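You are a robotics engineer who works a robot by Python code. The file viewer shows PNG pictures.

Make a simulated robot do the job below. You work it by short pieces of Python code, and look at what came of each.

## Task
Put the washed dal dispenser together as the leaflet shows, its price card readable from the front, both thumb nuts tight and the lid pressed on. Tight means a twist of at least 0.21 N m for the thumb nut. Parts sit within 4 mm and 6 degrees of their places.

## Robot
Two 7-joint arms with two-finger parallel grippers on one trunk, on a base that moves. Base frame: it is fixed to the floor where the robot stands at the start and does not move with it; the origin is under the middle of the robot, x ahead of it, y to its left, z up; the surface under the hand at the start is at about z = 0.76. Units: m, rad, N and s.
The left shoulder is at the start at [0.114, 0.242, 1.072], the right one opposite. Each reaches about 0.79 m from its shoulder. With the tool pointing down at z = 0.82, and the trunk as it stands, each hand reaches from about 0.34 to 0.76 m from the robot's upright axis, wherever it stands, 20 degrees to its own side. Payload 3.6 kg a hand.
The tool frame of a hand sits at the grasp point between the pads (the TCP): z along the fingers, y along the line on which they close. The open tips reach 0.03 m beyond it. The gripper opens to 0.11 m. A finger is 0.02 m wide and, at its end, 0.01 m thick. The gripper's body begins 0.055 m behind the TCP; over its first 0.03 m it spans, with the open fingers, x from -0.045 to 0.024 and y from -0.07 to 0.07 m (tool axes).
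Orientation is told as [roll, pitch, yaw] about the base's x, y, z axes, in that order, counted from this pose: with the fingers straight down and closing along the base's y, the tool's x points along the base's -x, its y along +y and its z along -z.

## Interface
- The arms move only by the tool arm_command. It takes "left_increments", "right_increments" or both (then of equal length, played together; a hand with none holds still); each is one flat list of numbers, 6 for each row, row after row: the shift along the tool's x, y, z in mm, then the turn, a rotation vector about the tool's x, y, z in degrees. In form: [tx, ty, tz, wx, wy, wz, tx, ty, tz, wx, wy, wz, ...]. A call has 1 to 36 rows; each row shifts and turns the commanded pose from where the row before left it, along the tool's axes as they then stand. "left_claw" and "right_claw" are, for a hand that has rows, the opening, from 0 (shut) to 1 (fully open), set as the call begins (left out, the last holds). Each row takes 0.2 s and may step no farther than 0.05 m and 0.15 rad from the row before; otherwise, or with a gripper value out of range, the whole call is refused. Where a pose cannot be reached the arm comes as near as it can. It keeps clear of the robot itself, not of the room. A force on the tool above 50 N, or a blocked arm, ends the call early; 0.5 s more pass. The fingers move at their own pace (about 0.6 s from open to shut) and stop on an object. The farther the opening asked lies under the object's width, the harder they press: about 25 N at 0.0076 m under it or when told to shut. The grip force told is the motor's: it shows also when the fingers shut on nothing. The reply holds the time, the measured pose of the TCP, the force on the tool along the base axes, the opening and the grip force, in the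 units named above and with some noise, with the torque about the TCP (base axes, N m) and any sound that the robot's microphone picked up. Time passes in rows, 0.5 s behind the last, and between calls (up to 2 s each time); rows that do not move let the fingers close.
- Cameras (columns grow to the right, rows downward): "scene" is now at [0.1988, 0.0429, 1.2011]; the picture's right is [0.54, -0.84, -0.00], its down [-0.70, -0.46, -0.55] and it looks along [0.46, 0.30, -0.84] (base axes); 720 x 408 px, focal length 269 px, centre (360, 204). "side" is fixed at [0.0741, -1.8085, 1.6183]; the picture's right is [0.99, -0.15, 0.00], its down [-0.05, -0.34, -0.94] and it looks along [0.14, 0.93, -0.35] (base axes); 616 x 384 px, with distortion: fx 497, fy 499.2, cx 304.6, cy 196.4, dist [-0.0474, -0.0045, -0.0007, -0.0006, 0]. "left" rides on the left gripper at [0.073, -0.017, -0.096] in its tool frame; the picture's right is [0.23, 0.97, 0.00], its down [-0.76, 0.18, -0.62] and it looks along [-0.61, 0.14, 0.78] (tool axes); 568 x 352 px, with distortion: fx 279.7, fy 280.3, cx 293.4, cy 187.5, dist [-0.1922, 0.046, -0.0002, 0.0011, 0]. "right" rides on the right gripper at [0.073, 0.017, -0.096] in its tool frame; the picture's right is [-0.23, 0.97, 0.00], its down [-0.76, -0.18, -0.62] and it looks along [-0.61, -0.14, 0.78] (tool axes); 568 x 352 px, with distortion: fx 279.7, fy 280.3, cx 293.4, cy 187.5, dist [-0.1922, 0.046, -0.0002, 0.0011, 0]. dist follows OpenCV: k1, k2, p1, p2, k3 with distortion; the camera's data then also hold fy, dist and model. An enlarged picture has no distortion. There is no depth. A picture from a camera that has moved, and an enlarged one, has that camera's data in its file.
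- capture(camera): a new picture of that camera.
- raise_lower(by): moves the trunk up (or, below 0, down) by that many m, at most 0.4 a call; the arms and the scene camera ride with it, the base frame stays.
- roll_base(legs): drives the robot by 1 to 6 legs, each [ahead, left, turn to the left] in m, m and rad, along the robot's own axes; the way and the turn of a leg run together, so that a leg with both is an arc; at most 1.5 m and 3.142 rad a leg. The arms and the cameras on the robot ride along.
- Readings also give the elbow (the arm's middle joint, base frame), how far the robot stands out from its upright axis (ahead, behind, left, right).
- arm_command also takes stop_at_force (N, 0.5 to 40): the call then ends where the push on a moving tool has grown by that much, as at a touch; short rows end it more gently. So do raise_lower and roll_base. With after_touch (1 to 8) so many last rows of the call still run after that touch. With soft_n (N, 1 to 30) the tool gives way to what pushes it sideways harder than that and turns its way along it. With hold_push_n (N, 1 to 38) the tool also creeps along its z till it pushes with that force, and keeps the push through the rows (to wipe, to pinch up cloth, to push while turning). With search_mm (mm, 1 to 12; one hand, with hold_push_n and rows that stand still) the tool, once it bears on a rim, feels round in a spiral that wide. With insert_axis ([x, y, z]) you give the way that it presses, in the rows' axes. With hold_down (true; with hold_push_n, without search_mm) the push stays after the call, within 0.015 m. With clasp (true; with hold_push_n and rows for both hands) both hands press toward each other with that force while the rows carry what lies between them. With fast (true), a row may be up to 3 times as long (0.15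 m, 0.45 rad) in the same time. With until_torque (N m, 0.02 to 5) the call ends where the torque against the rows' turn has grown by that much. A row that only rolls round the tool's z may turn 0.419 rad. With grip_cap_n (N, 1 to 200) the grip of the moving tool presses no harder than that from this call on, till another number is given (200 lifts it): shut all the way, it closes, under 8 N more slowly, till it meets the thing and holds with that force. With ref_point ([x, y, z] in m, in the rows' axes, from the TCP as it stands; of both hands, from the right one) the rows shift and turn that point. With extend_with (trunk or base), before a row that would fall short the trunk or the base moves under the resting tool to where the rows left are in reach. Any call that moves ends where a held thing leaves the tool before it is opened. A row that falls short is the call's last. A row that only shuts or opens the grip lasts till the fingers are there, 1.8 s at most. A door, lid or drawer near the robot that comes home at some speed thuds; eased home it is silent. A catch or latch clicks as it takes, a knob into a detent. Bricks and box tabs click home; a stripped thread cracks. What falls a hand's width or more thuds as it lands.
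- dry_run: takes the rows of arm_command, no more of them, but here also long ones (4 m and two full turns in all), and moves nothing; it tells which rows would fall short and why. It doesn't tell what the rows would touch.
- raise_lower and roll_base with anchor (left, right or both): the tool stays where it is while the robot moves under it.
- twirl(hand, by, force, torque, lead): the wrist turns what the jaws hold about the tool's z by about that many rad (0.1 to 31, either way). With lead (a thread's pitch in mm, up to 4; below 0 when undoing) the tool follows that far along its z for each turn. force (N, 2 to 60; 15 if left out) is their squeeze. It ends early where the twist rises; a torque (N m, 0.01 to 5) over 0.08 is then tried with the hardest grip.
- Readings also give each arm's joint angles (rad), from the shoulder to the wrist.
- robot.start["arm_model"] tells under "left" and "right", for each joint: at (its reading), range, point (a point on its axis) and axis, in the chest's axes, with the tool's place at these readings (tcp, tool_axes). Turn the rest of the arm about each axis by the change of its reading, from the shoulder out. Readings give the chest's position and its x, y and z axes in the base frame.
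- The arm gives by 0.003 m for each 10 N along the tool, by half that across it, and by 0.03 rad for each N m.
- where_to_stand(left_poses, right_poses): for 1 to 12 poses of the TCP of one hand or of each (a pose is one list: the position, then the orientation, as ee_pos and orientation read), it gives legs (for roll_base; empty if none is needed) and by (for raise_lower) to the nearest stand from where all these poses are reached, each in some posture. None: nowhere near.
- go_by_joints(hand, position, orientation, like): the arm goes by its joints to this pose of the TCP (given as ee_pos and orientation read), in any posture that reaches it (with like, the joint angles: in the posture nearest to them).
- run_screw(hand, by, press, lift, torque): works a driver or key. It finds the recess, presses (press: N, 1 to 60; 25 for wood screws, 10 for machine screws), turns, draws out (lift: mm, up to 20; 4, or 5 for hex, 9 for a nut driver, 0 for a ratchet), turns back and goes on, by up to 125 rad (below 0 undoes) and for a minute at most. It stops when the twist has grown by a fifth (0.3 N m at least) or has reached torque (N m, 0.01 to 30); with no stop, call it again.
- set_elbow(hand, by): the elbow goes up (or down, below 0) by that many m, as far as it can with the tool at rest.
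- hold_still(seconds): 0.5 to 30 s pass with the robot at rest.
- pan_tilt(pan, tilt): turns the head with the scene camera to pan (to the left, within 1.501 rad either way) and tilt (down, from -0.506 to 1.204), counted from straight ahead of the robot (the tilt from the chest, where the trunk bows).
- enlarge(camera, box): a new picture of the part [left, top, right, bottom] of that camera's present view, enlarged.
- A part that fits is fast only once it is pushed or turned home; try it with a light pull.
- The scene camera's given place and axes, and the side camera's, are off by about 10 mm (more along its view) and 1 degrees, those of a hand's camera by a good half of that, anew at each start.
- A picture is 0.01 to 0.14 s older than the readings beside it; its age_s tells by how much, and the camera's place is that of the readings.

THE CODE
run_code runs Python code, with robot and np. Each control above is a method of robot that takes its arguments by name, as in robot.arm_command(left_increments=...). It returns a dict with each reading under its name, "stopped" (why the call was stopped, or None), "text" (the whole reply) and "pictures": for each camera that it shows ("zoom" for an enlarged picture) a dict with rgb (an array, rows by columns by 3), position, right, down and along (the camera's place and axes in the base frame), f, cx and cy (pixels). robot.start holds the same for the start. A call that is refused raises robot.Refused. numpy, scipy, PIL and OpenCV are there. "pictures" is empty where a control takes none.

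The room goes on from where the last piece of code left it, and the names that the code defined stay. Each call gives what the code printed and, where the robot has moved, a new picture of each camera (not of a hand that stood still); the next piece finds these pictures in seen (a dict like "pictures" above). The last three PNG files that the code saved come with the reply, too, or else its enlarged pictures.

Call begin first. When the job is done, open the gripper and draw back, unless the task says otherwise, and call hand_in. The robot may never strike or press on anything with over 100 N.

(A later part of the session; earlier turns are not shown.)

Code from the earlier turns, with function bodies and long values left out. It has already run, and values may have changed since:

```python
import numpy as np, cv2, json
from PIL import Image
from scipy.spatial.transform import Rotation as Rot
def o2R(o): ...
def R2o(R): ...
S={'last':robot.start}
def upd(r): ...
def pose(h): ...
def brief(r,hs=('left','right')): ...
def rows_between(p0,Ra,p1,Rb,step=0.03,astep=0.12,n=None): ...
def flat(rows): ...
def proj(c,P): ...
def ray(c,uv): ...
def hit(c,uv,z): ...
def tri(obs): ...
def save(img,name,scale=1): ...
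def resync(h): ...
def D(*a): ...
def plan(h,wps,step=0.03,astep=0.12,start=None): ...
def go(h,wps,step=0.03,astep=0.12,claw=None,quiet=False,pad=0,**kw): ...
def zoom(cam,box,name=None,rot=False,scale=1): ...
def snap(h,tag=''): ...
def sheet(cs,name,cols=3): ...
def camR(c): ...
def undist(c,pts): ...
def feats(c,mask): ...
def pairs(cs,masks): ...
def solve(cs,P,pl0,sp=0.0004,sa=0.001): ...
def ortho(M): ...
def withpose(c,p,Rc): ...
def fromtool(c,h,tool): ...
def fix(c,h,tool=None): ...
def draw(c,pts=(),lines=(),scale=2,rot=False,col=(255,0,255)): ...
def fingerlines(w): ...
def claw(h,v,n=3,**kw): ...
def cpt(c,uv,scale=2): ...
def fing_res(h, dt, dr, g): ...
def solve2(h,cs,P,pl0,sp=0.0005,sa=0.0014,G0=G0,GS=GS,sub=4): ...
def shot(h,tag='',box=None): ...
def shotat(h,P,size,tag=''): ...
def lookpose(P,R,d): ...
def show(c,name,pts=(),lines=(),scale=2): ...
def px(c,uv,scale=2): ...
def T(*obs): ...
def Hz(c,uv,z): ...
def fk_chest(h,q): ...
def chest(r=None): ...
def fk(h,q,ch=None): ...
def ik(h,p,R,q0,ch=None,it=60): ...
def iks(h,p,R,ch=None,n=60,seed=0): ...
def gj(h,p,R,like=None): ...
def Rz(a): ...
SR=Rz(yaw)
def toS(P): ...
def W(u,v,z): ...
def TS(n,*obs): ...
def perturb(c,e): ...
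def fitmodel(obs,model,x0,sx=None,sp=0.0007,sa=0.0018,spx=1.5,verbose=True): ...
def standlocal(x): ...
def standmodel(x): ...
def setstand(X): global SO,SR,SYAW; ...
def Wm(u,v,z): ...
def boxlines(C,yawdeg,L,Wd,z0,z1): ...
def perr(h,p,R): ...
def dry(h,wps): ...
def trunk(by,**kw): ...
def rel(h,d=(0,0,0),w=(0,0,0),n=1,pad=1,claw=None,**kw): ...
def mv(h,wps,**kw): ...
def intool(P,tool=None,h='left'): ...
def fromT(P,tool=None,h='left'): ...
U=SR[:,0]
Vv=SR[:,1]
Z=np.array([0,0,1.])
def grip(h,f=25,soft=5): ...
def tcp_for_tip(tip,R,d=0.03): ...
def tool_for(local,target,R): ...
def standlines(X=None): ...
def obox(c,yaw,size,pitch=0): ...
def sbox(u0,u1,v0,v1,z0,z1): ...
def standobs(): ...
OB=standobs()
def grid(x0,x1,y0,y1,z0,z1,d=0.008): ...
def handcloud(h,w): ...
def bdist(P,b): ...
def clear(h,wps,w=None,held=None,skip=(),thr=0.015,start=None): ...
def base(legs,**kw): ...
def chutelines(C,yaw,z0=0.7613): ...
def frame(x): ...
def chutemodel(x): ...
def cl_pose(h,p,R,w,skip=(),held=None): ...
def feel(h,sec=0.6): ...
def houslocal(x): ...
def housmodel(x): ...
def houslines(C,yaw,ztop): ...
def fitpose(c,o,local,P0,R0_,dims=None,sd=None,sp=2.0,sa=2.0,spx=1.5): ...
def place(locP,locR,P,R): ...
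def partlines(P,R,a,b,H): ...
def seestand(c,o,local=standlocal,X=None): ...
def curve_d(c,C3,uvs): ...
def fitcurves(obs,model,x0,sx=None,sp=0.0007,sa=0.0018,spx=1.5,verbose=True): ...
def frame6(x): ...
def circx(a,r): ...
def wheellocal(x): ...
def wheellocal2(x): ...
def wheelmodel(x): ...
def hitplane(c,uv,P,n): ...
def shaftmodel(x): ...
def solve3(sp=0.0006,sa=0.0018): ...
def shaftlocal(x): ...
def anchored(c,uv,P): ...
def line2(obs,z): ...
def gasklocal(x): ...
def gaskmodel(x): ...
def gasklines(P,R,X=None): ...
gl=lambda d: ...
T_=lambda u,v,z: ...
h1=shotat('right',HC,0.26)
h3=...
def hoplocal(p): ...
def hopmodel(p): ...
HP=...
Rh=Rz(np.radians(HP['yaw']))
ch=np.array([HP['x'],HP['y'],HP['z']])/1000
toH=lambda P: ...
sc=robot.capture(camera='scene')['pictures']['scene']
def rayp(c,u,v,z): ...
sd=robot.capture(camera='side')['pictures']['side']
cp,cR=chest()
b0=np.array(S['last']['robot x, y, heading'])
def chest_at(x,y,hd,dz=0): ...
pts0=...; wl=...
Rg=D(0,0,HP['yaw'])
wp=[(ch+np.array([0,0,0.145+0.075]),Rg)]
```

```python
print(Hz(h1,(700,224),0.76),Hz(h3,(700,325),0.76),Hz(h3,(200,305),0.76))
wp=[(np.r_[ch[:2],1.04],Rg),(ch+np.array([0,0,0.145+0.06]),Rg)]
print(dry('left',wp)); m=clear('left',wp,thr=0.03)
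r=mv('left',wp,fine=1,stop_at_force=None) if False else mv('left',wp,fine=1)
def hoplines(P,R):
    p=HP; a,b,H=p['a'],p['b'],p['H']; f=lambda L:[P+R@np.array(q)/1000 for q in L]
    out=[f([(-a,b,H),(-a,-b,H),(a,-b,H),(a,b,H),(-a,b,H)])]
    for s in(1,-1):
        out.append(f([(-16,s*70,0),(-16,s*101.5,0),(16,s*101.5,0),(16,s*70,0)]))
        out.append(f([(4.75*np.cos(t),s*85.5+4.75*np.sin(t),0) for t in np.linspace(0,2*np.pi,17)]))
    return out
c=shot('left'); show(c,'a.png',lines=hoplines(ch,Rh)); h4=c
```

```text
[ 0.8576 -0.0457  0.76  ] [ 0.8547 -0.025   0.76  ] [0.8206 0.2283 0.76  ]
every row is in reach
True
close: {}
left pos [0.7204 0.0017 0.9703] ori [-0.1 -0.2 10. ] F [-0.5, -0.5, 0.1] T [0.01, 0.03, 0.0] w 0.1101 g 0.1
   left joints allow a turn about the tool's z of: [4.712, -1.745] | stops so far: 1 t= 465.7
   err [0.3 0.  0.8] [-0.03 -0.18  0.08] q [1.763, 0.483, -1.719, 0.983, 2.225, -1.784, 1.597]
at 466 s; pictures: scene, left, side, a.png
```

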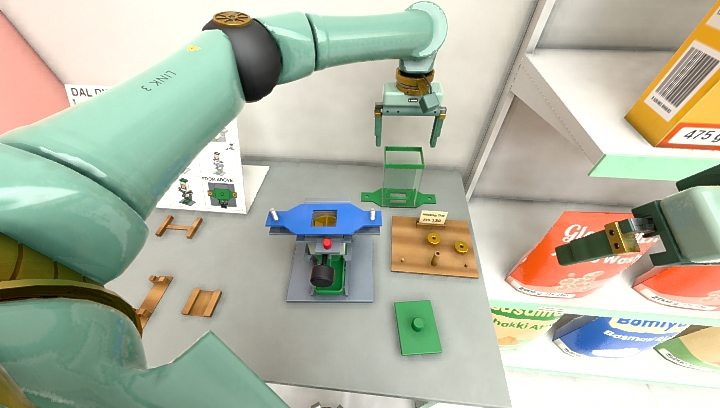

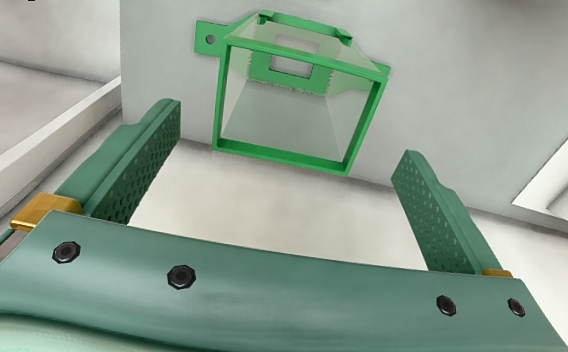

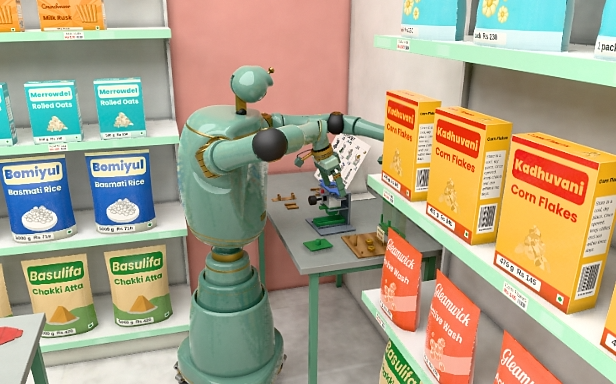

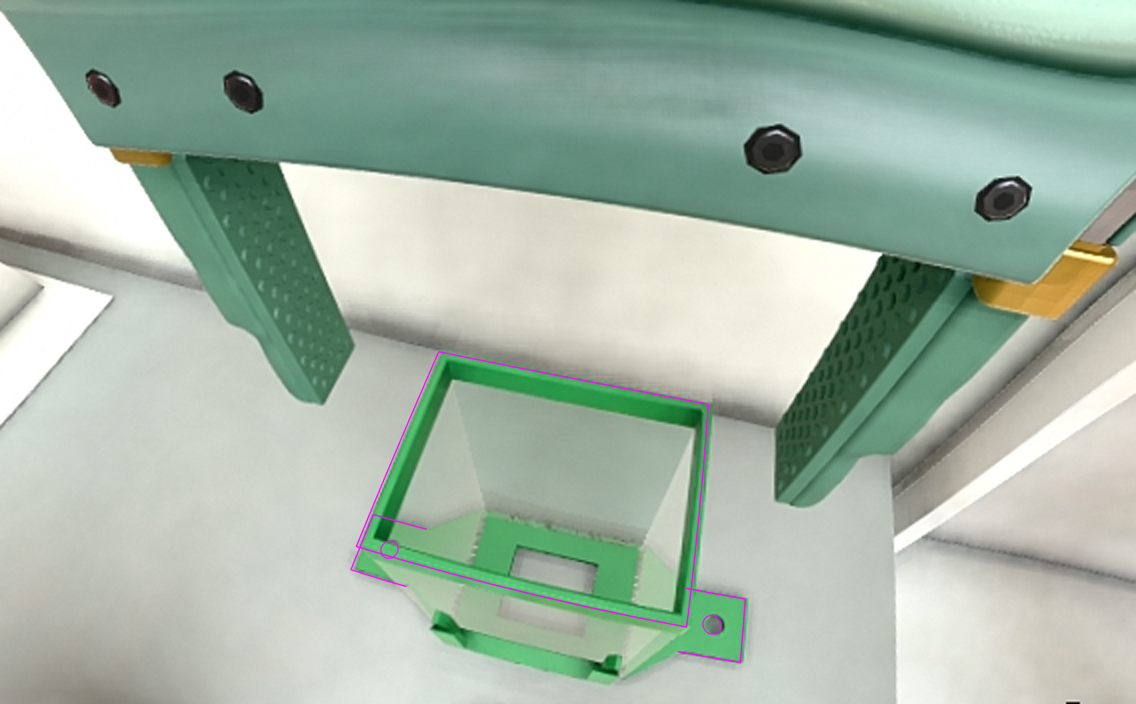

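```python
pg=ch+np.array([0,0,0.145-0.010])+Rh@np.array([0,-0.0006,0])
wp=[(pg,Rg)]
print(dry('left',wp)); clear('left',wp,thr=0.012)
r=mv('left',wp,fine=1,stop_at_force=4)
if not r['stopped']:
    c=shot('left'); show(c,'a.png',lines=hoplines(ch,Rh))
```

```text
every row is in reach
True
close: {'fing-hopper': (9, 0, 1.0)}
left pos [ 0.7196 -0.0007  0.8993] ori [-0.1 -0.1  9.9] F [-0.9, -0.1, 0.2] T [-0.01, 0.0, 0.0] w 0.1101 g 0.1
   left joints allow a turn about the tool's z of: [4.538, -1.571] | stops so far: 1 t= 469.5
   err [-0.6 -1.8 -0.2] [-0.04 -0.12 -0.09] q [1.63, 0.454, -1.71, 0.929, 2.103, -1.644, 1.515]
at 470 s; pictures: scene, left, side, a.png
```

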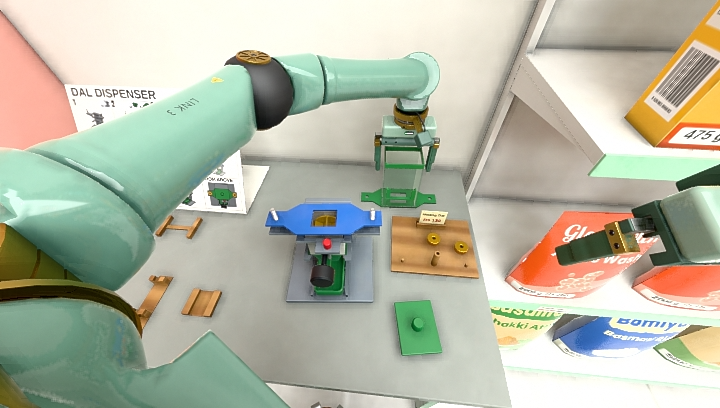

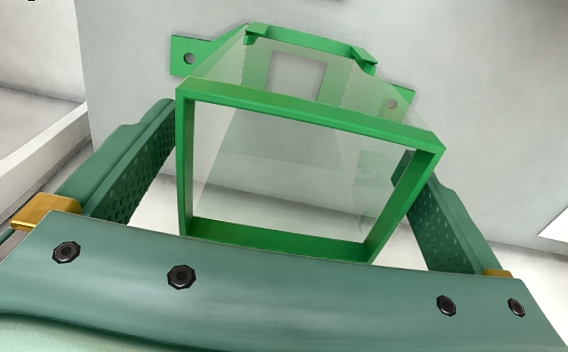

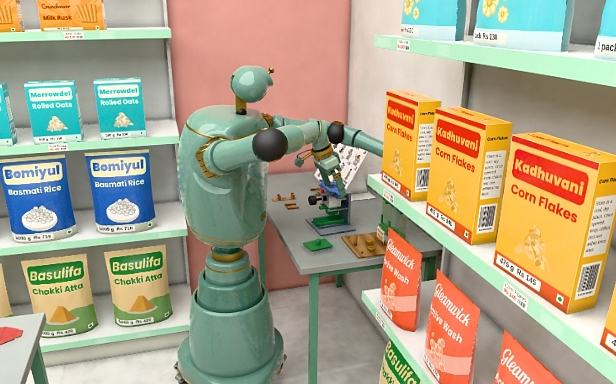

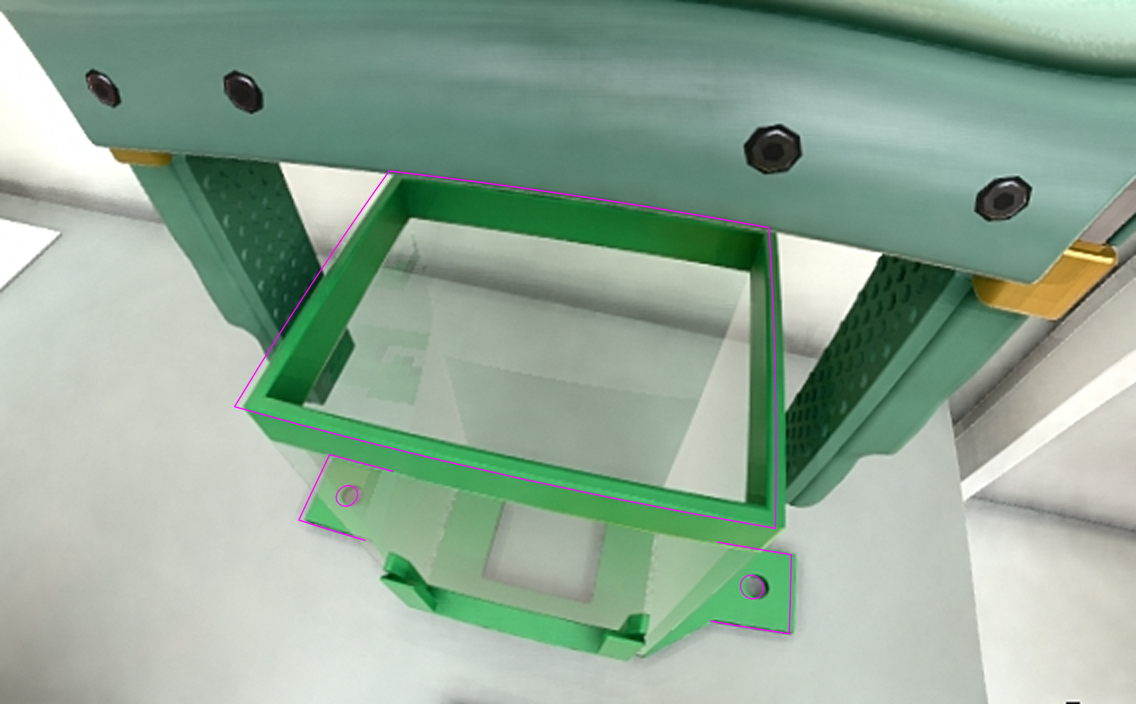

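```python
r=grip('left',25,5); brief(r,('left',))
r=rel('left',30*Z,n=4,pad=2); brief(r,('left',)); print(feel('left'))
h5=shot('left'); show(h5,'a.png')
h6=shot('left',box=[150,0,460,192]); show(h6,'b.png')
```

```text
grip 0.09 -> 0.09 24.7 [-0.2, 0.5, -0.2] [-0.04, -0.04, -0.02]
left pos [0.7193 0.0003 0.8981] ori [0.1 0.1 9.8] F [-0.2, 0.5, -0.2] T [-0.04, -0.04, -0.02] w 0.09 g 24.7
   left joints allow a turn about the tool's z of: [4.538, -1.571] | stops so far: 1 t= 473.8
left pos [0.7197 0.0009 0.9305] ori [0.1 0.2 9.8] F [0.1, -0.4, -2.6] T [0.0, 0.0, 0.04] w 0.09 g 25.1
   left joints allow a turn about the tool's z of: [4.712, -1.571] | stops so far: 1 t= 475.1
[-0.22  0.04 -2.05]
at 476 s; pictures: scene, left, side, a.png, b.png
```

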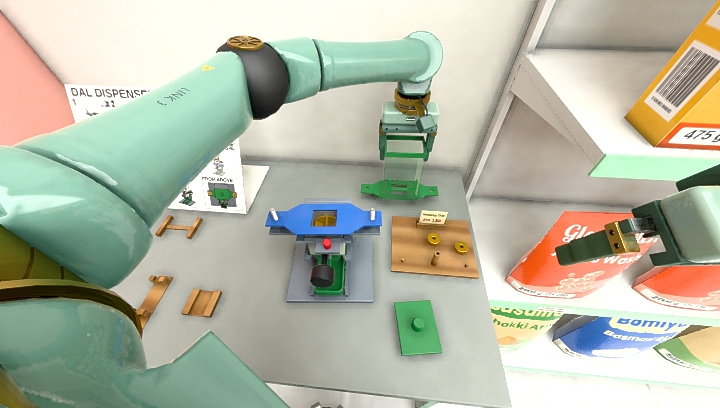

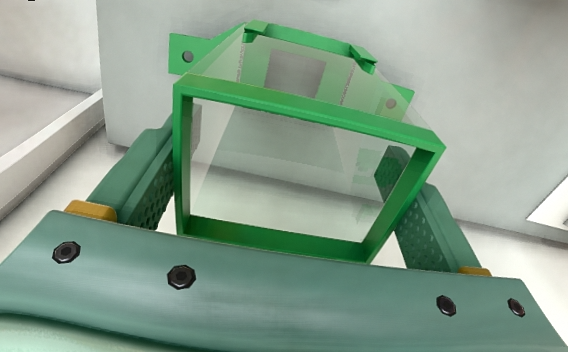

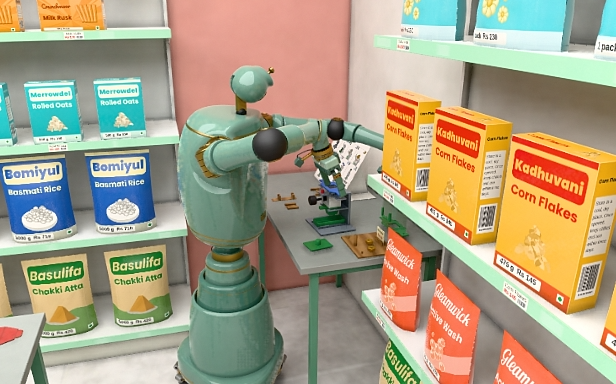

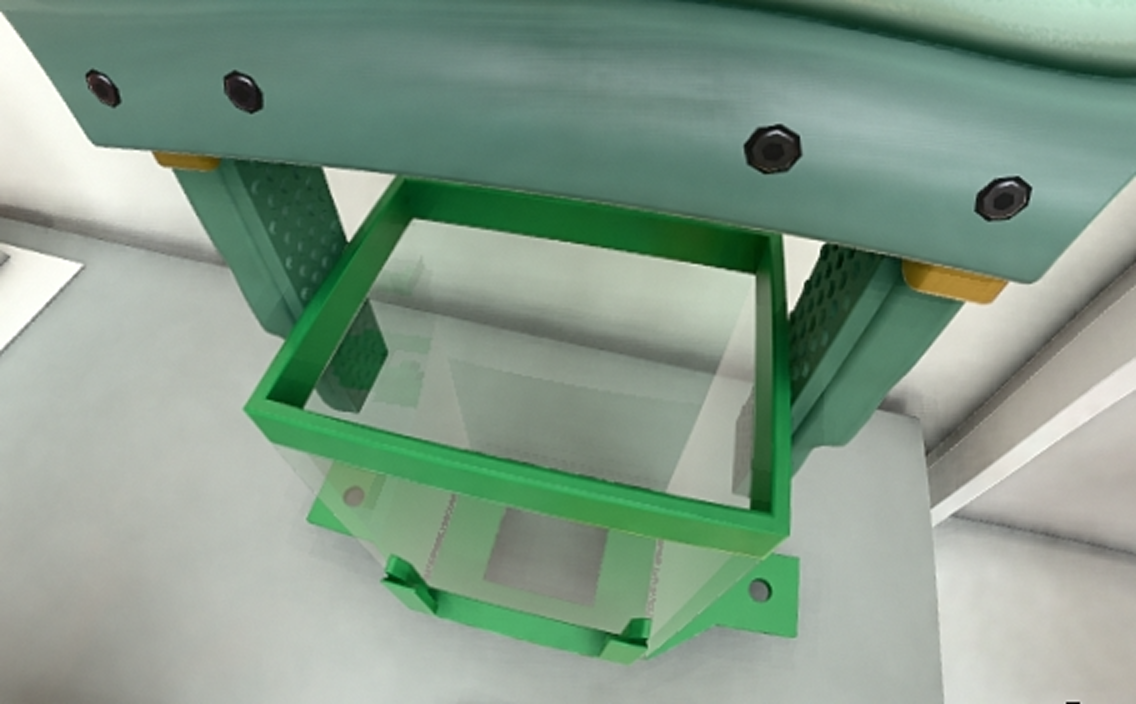

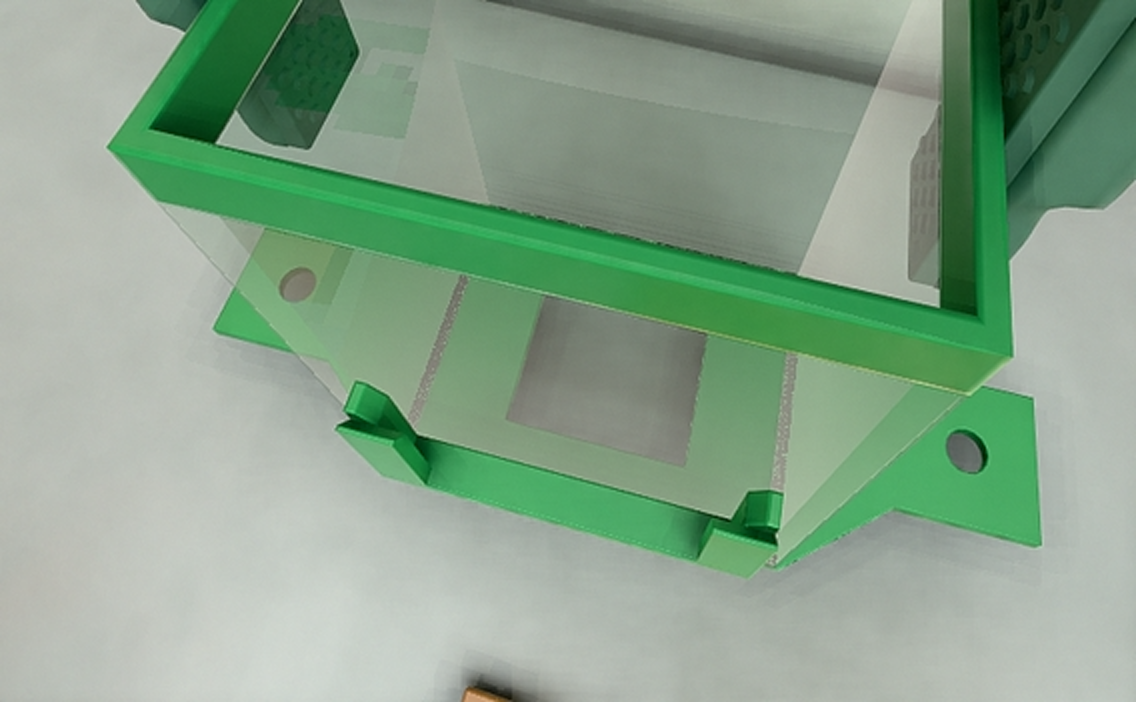

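```python
o6={'tFL':(107,147),'tFR':(1014,355),'hL':(297,285),'hR':(967,451),'fLF':(213,332),'fRF':(1043,547),'fRB':(1033,397)}
HL={k:np.array(v,float) for k,v in hoplocal(HP).items()}
```

```text
at 476 s; pictures: none, as the robot has not moved
```

```python
p,R=pose('left')
P0=ch+np.array([0,0,p[2]-0.8985])
Ph,Rhh,dd=fitpose(h6,o6,lambda d:hoplocal({**HP,**d}),P0,Rh,dims=dict(b=45.0),sd=dict(b=0.3),sp=2,sa=0.7)
tp,tR=h6['tool'] if 'tool' in h6 else (p,R)
hP=tR.T@(Ph-tp); hR=tR.T@Rhh
print(hP*1000, np.degrees(Rot.from_matrix(Rhh).as_euler('xyz')))
TH=lambda u,v,z:place(hP,hR,Wm(u,v,z),SR)
held=np.vstack([grid(-.034,.034,-.045,.045,0,.145),grid(-.016,.016,-.102,.102,-.004,0),grid(-.034,.034,-.045,.045,-.004,0),grid(-.041,-.034,-.036,.036,.035,.074)])@hR.T+hP
OBh=OB.pop('hopper')
q,Q=TH(0,0,985)
wp=[(np.r_[0.70,0.01,q[2]-0.03],None),(np.r_[0.66,0.03,q[2]],Q),(q,Q)]
print(q,dry('left',wp+[TH(0,0,940)])); clear('left',wp,held=held,thr=0.03)
```

```text
shift mm [-0.17 -1.18 -0.61] turn deg [-0.21  0.14 -0.5 ] rms px 0.55 {'b': 44.98}
[ -0.4593  -0.7047 134.5943] [-0.182   0.1764  9.4494]
every row is in reach
[0.4816 0.1171 1.1196] True
close: {'held-studR': (20, 2, 0.85), 'held-studL': (20, 2, 0.85)}
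at 476 s; pictures: scene, side
```

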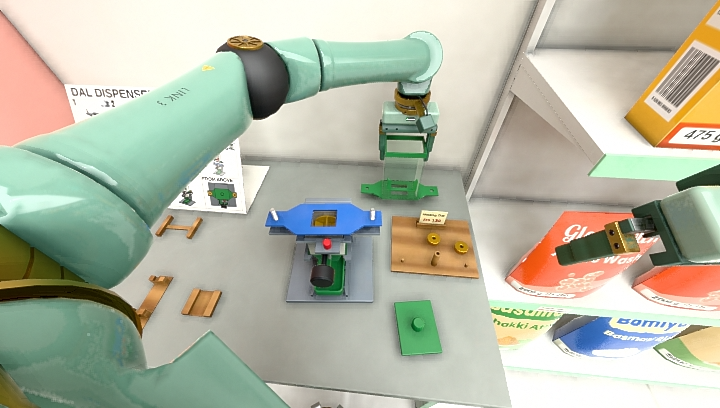

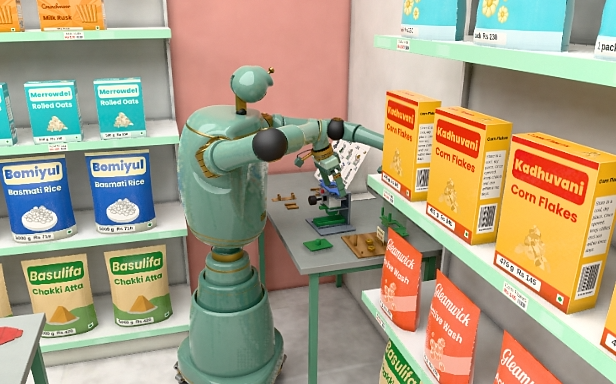

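```python
q2,_=TH(0,0,995)
wp=[(np.r_[0.70,0.01,q2[2]-0.03],None),(np.r_[0.66,0.03,q2[2]],Q),(q2,Q)]
r=mv('left',wp,step=0.02,fine=0)
r=mv('left',[TH(0,0,976)],fine=1,stop_at_force=3)
print(toS(fromT(hP))*1000)
c=shot('left',box=[150,0,460,192]); p,R=pose('left'); show(c,'a.png',lines=standlines()+hoplines(fromT(hP),R@hR))
zoom('scene',[255,170,395,250],'b.png',scale=2)
```

```text
left pos [0.4794 0.115  1.1263] ori [ 0.1 -0.2 12.9] F [0.1, -0.1, -1.9] T [0.01, 0.0, 0.01] w 0.09 g 24.7
   left joints allow a turn about the tool's z of: [5.585, -1.047] | stops so far: 1 t= 480.7
   err [-2.2 -2.1 -3.3] [-0.14 -0.2   0.21] q [2.423, 1.103, -1.855, 2.204, 2.709, -2.058, 2.372]
left pos [0.4825 0.1174 1.1108] ori [ 0.5 -0.1 12.5] F [-0.6, -0.1, -2.5] T [-0.01, -0.01, 0.01] w 0.09 g 24.7
   left joints allow a turn about the tool's z of: [5.76, -1.047] | stops so far: 1 t= 482.2
   err [0.9 0.3 0.2] [ 0.21  0.05 -0.24] q [2.379, 1.11, -1.861, 2.217, 2.655, -2.033, 2.349]
[  0.9075   0.6124 976.2053]
at 482 s; pictures: scene, left, side, a.png, b.png
```

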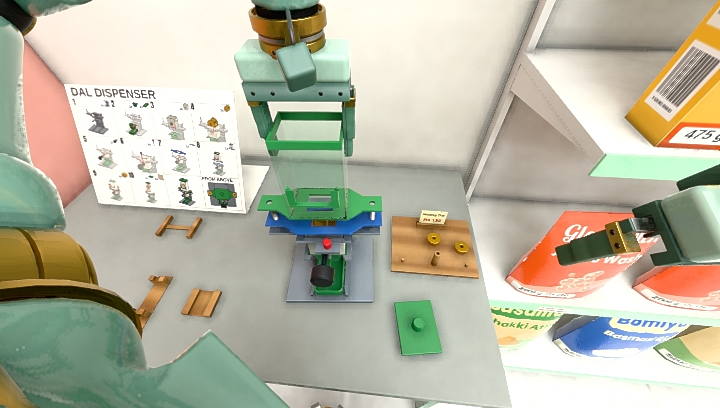

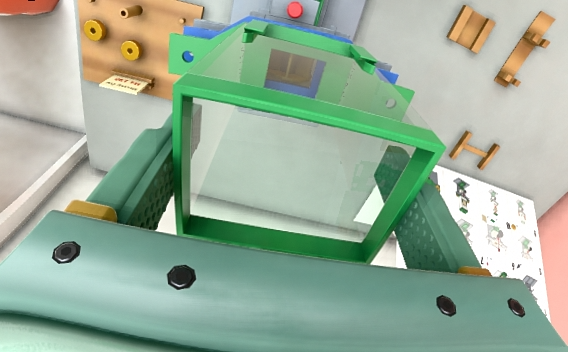

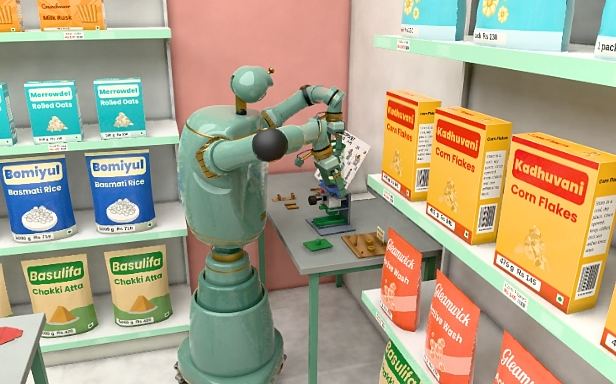

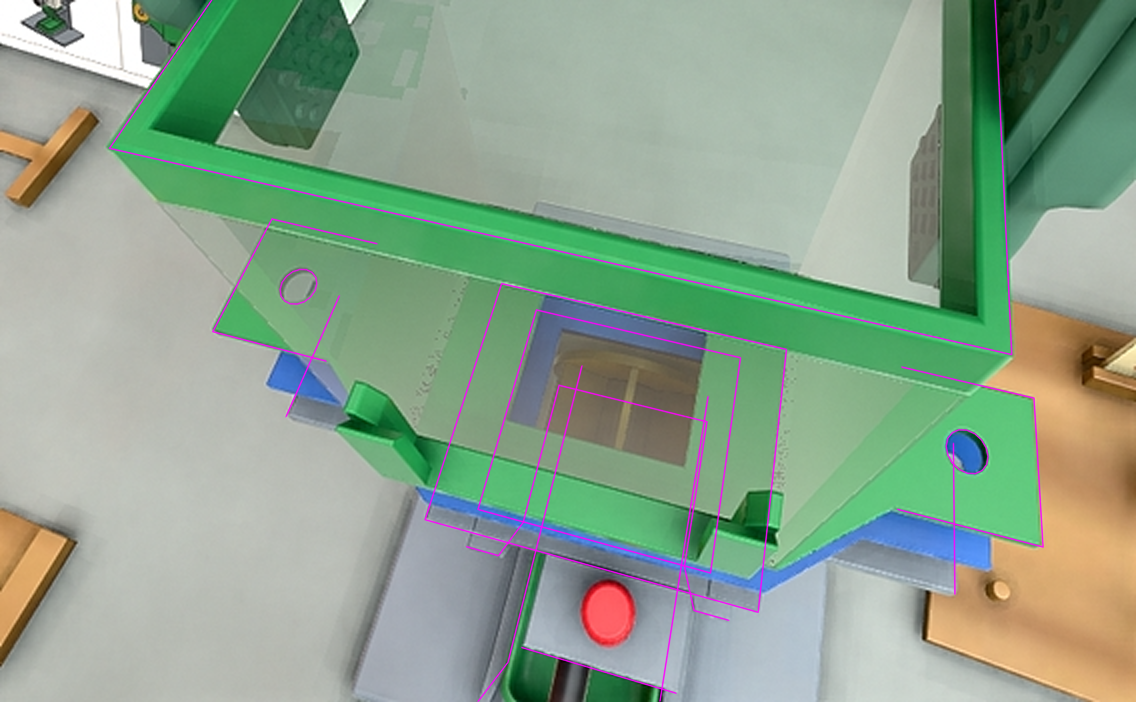

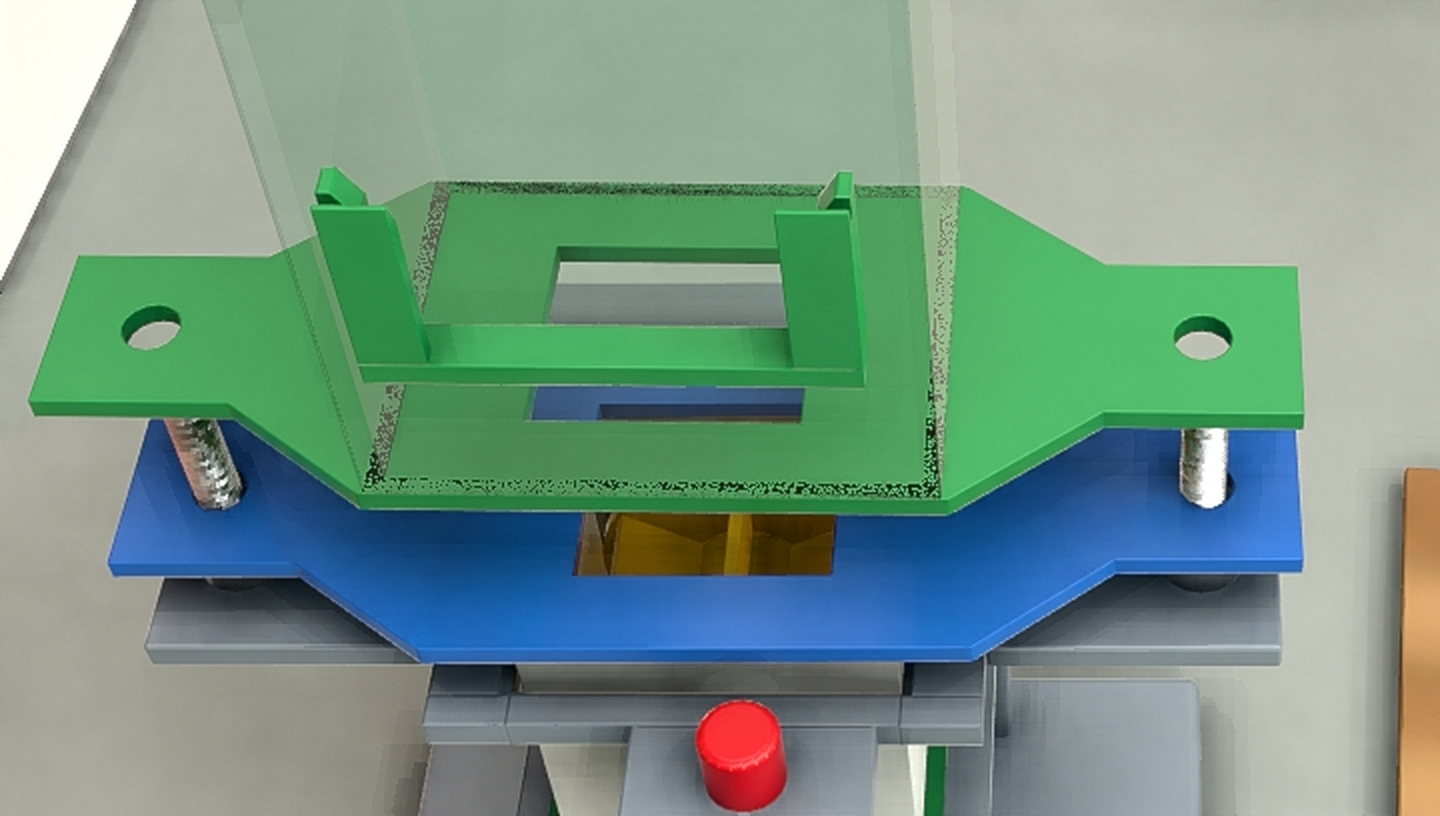

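```python
r=rel('left',-9.5*Z-0.7*U-0.4*Vv,(0,0,0.4),n=4,pad=2,stop_at_force=2.5); brief(r,('left',)); print(toS(fromT(hP))*1000)
p,R=pose('left'); print(np.degrees(Rot.from_matrix(SR.T@R@hR).as_euler('xyz')))
def holepics():
    p,R=pose('left'); ims=[]
    for s in (1,-1):
        c=shotat('left',fromT(hP)+R@hR@np.array([0,s*0.0855,0]),0.03)
        show(c,'t.png',scale=1); ims.append(Image.open('t.png').copy())
    W=Image.new('RGB',(ims[0].width*2,ims[0].height)); W.paste(ims[0],(0,0)); W.paste(ims[1],(ims[0].width,0)); W.save('a.png')
from PIL import Image
holepics()
zoom('scene',[255,170,395,250],'b.png',scale=2)
zoom('side',[300,165,360,210],'c.png',scale=2)
```

```text
left pos [0.4816 0.1169 1.1026] ori [ 0.6  0.5 12.9] F [-0.3, -0.9, -1.3] T [0.0, -0.04, 0.01] w 0.09 g 24.7
   left joints allow a turn about the tool's z of: [5.76, -1.047] | stops so far: 1 t= 483.9
[ -1.2968   0.5791 968.0067]
[0.3316 0.5233 0.2149]
at 484 s; pictures: scene, left, side, a.png, b.png, c.png
```

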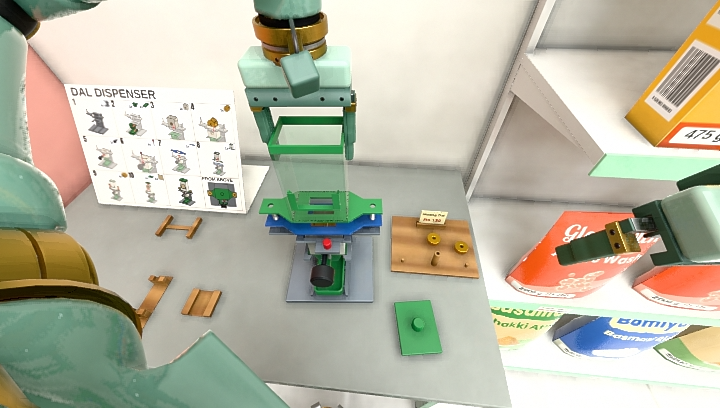

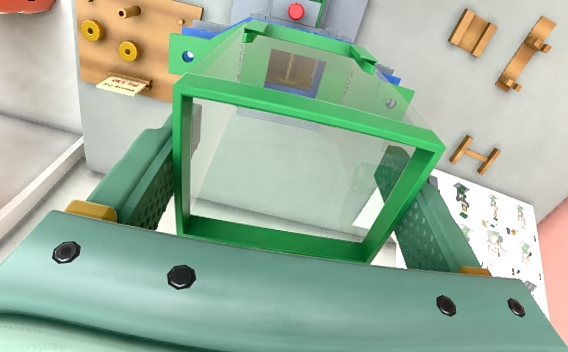

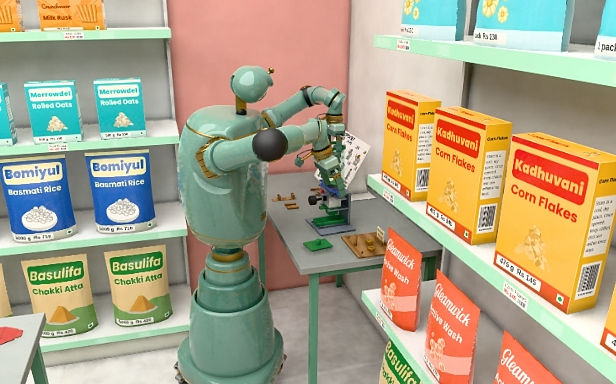

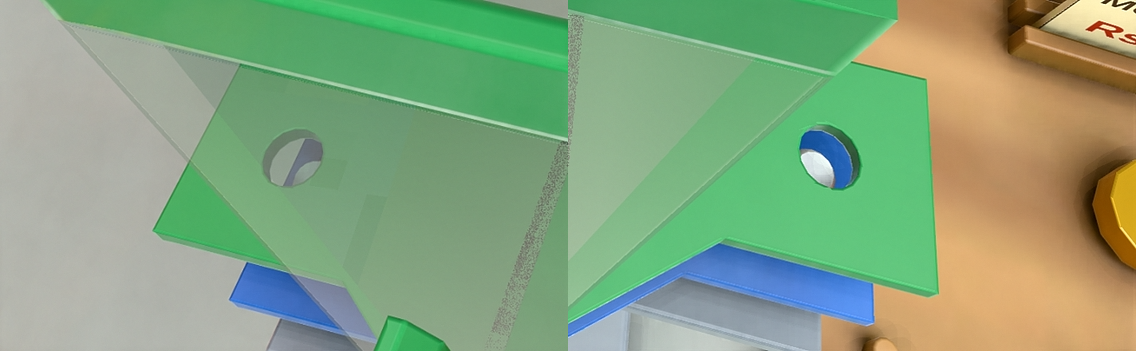

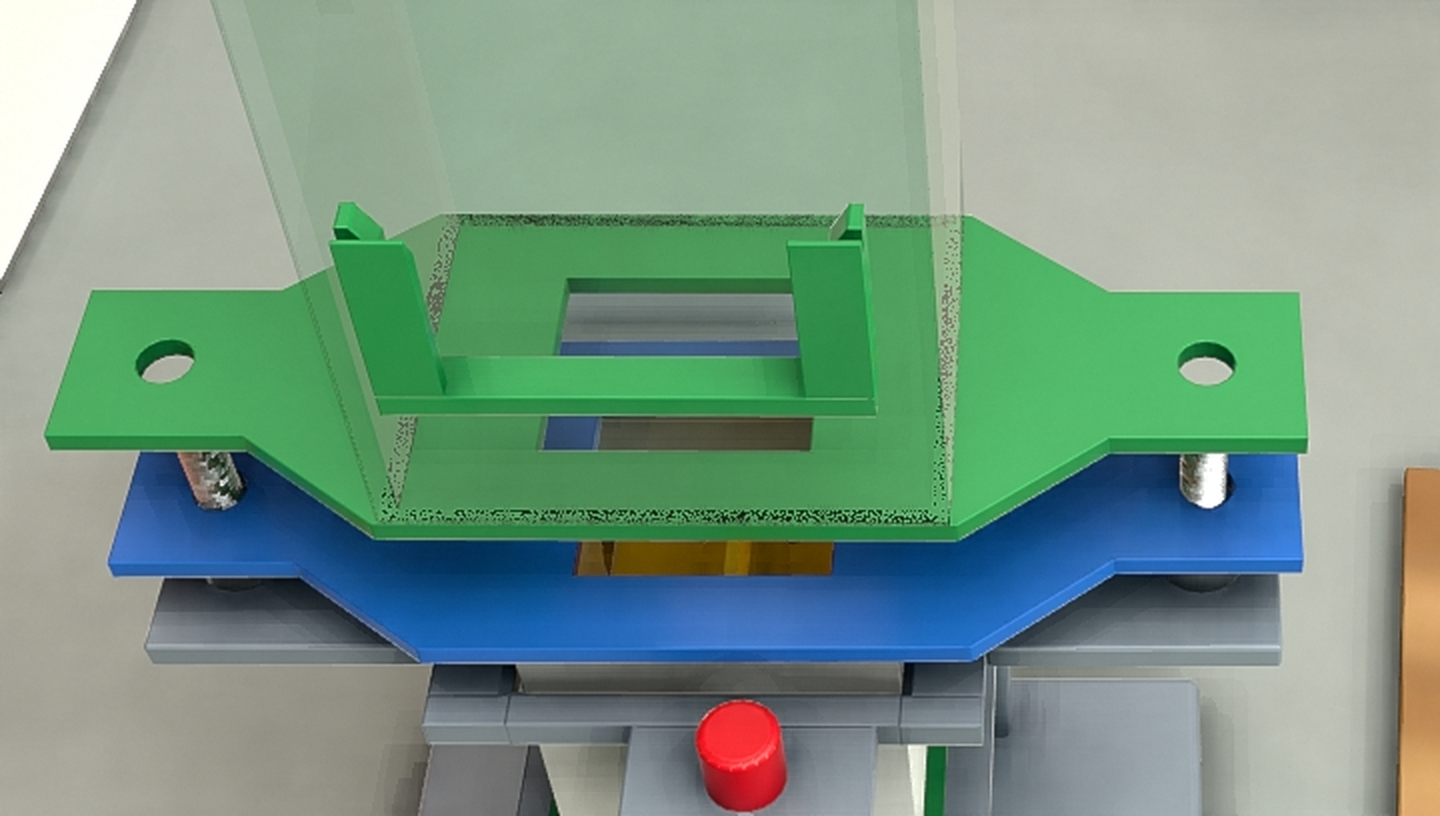

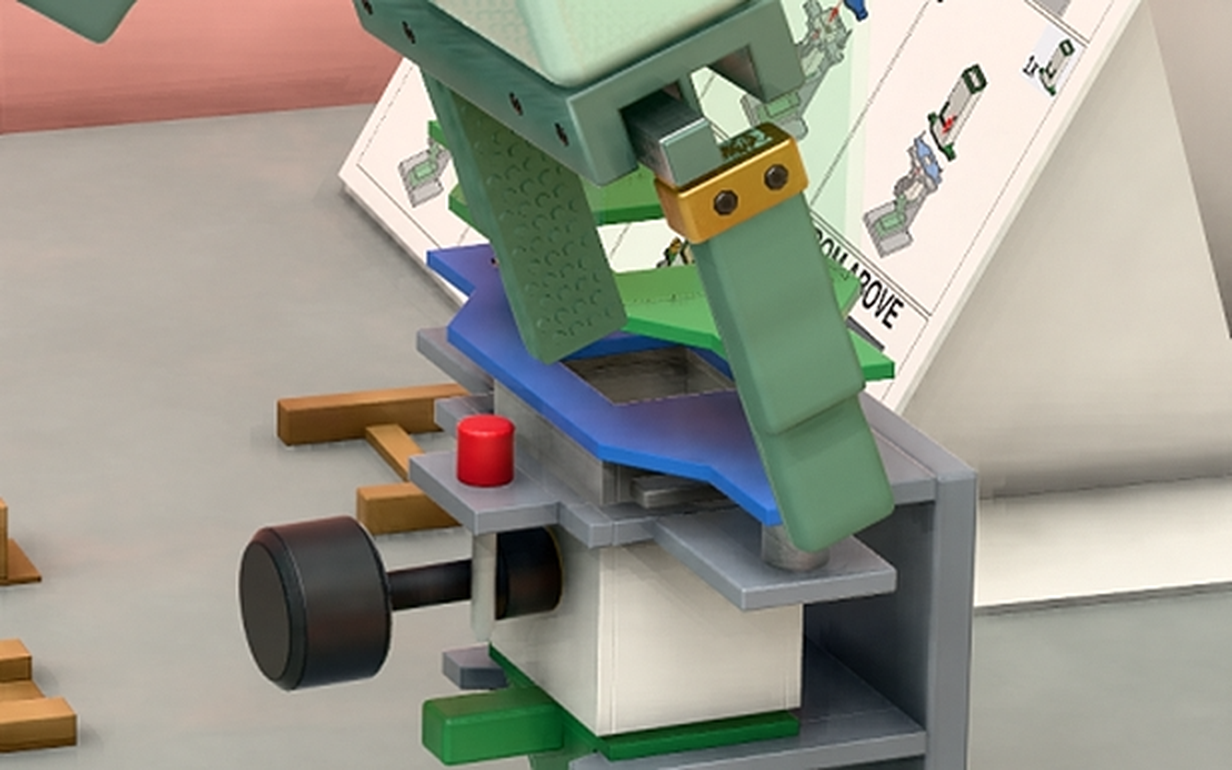

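```python
r=rel('left',-14*Z,n=8,pad=2,stop_at_force=3); brief(r,('left',)); print(toS(fromT(hP))*1000)
print(feel('left'))
holepics()
zoom('scene',[255,170,395,250],'b.png',scale=2)
```

```text
left pos [0.4819 0.1177 1.0905] ori [ 0.6  0.3 12.8] F [0.5, -0.4, -2.0] T [0.01, -0.03, -0.03] w 0.09 g 24.3
   left joints allow a turn about the tool's z of: [5.76, -1.047] | stops so far: 1 t= 486.0
[ -0.4259   1.1659 955.9048]
[ 0.    0.03 -2.07]
at 487 s; pictures: scene, left, side, t.png, a.png, b.png
```

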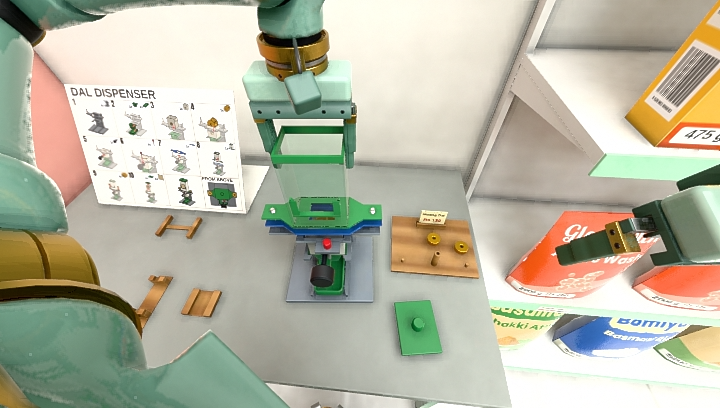

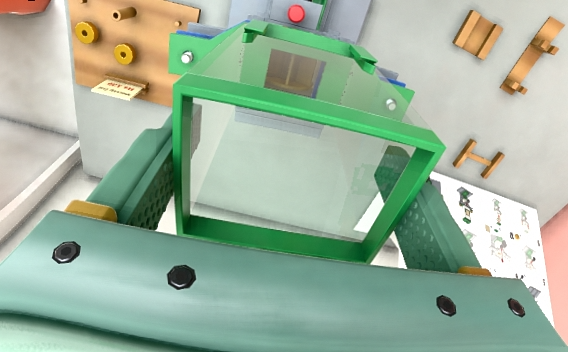

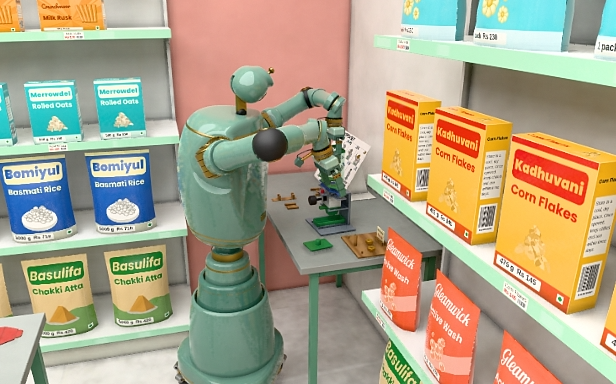

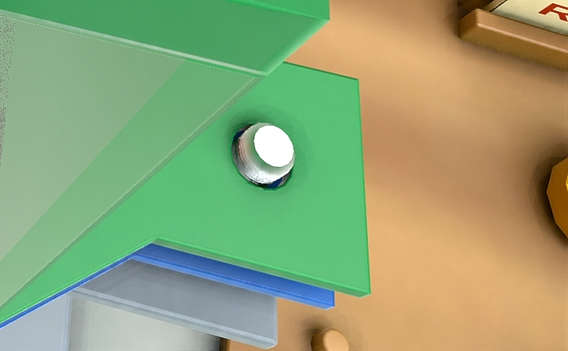

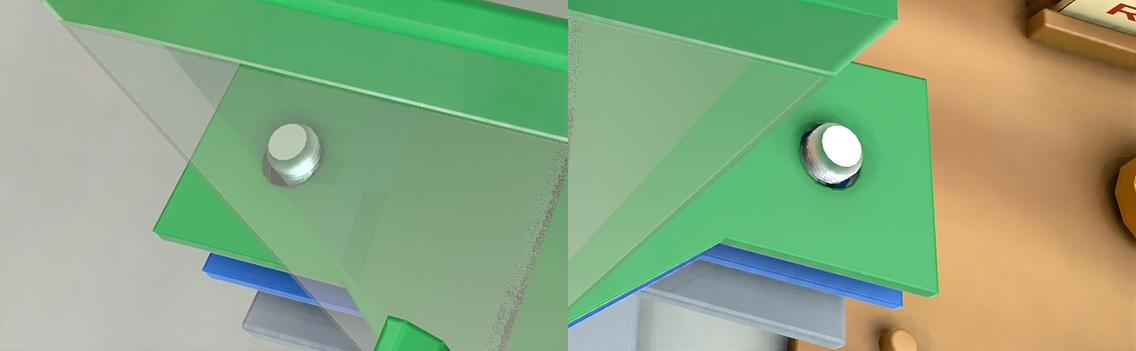

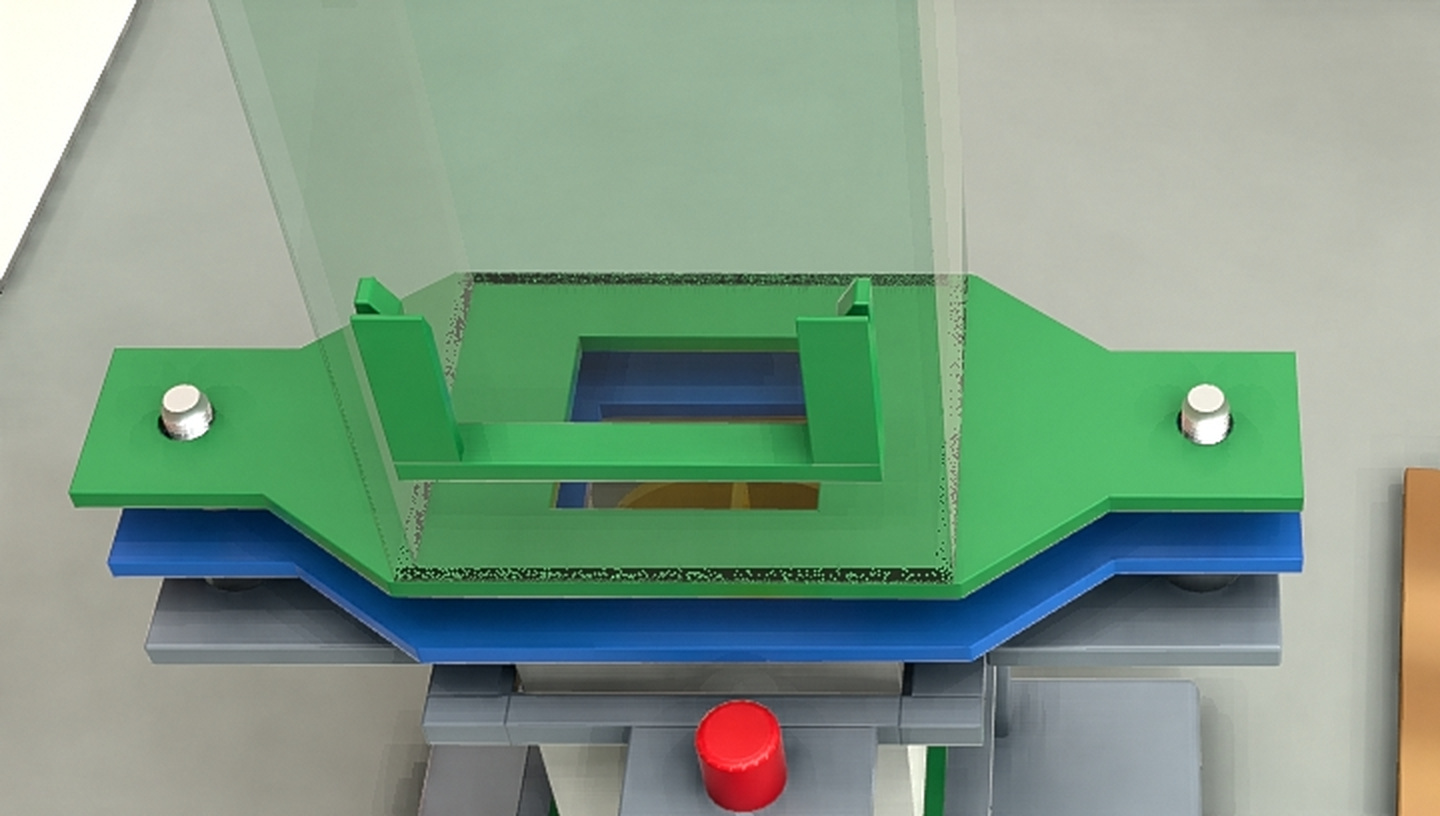

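```python
r=rel('left',-19*Z,n=10,pad=2,stop_at_force=4); brief(r,('left',)); print(toS(fromT(hP))*1000)
print(feel('left'))
holepics()
zoom('scene',[255,170,395,250],'b.png',scale=2)
```

```text
left pos [0.4826 0.116  1.0755] ori [ 0.3  0.3 12.8] F [-1.2, 0.5, -1.2] T [0.03, -0.01, 0.0] w 0.09 g 24.6
STOPPED: stopped in row 10 (left hand): the force on the tool changed by as much as was asked; the commanded pose now lies on the row's line, as far along as the tool got
   left joints allow a turn about the tool's z of: [5.934, -1.047] | stops so far: 1 | stopped in row 10 (left hand): the force on the tool changed by as much as was asked; the commanded pose now lies on the row's line, as far along as the tool got t= 489.1
[ -0.1026  -1.183  940.9033]
[-0.19  0.86 -1.34]
at 490 s; pictures: scene, left, side, t.png, a.png, b.png
```

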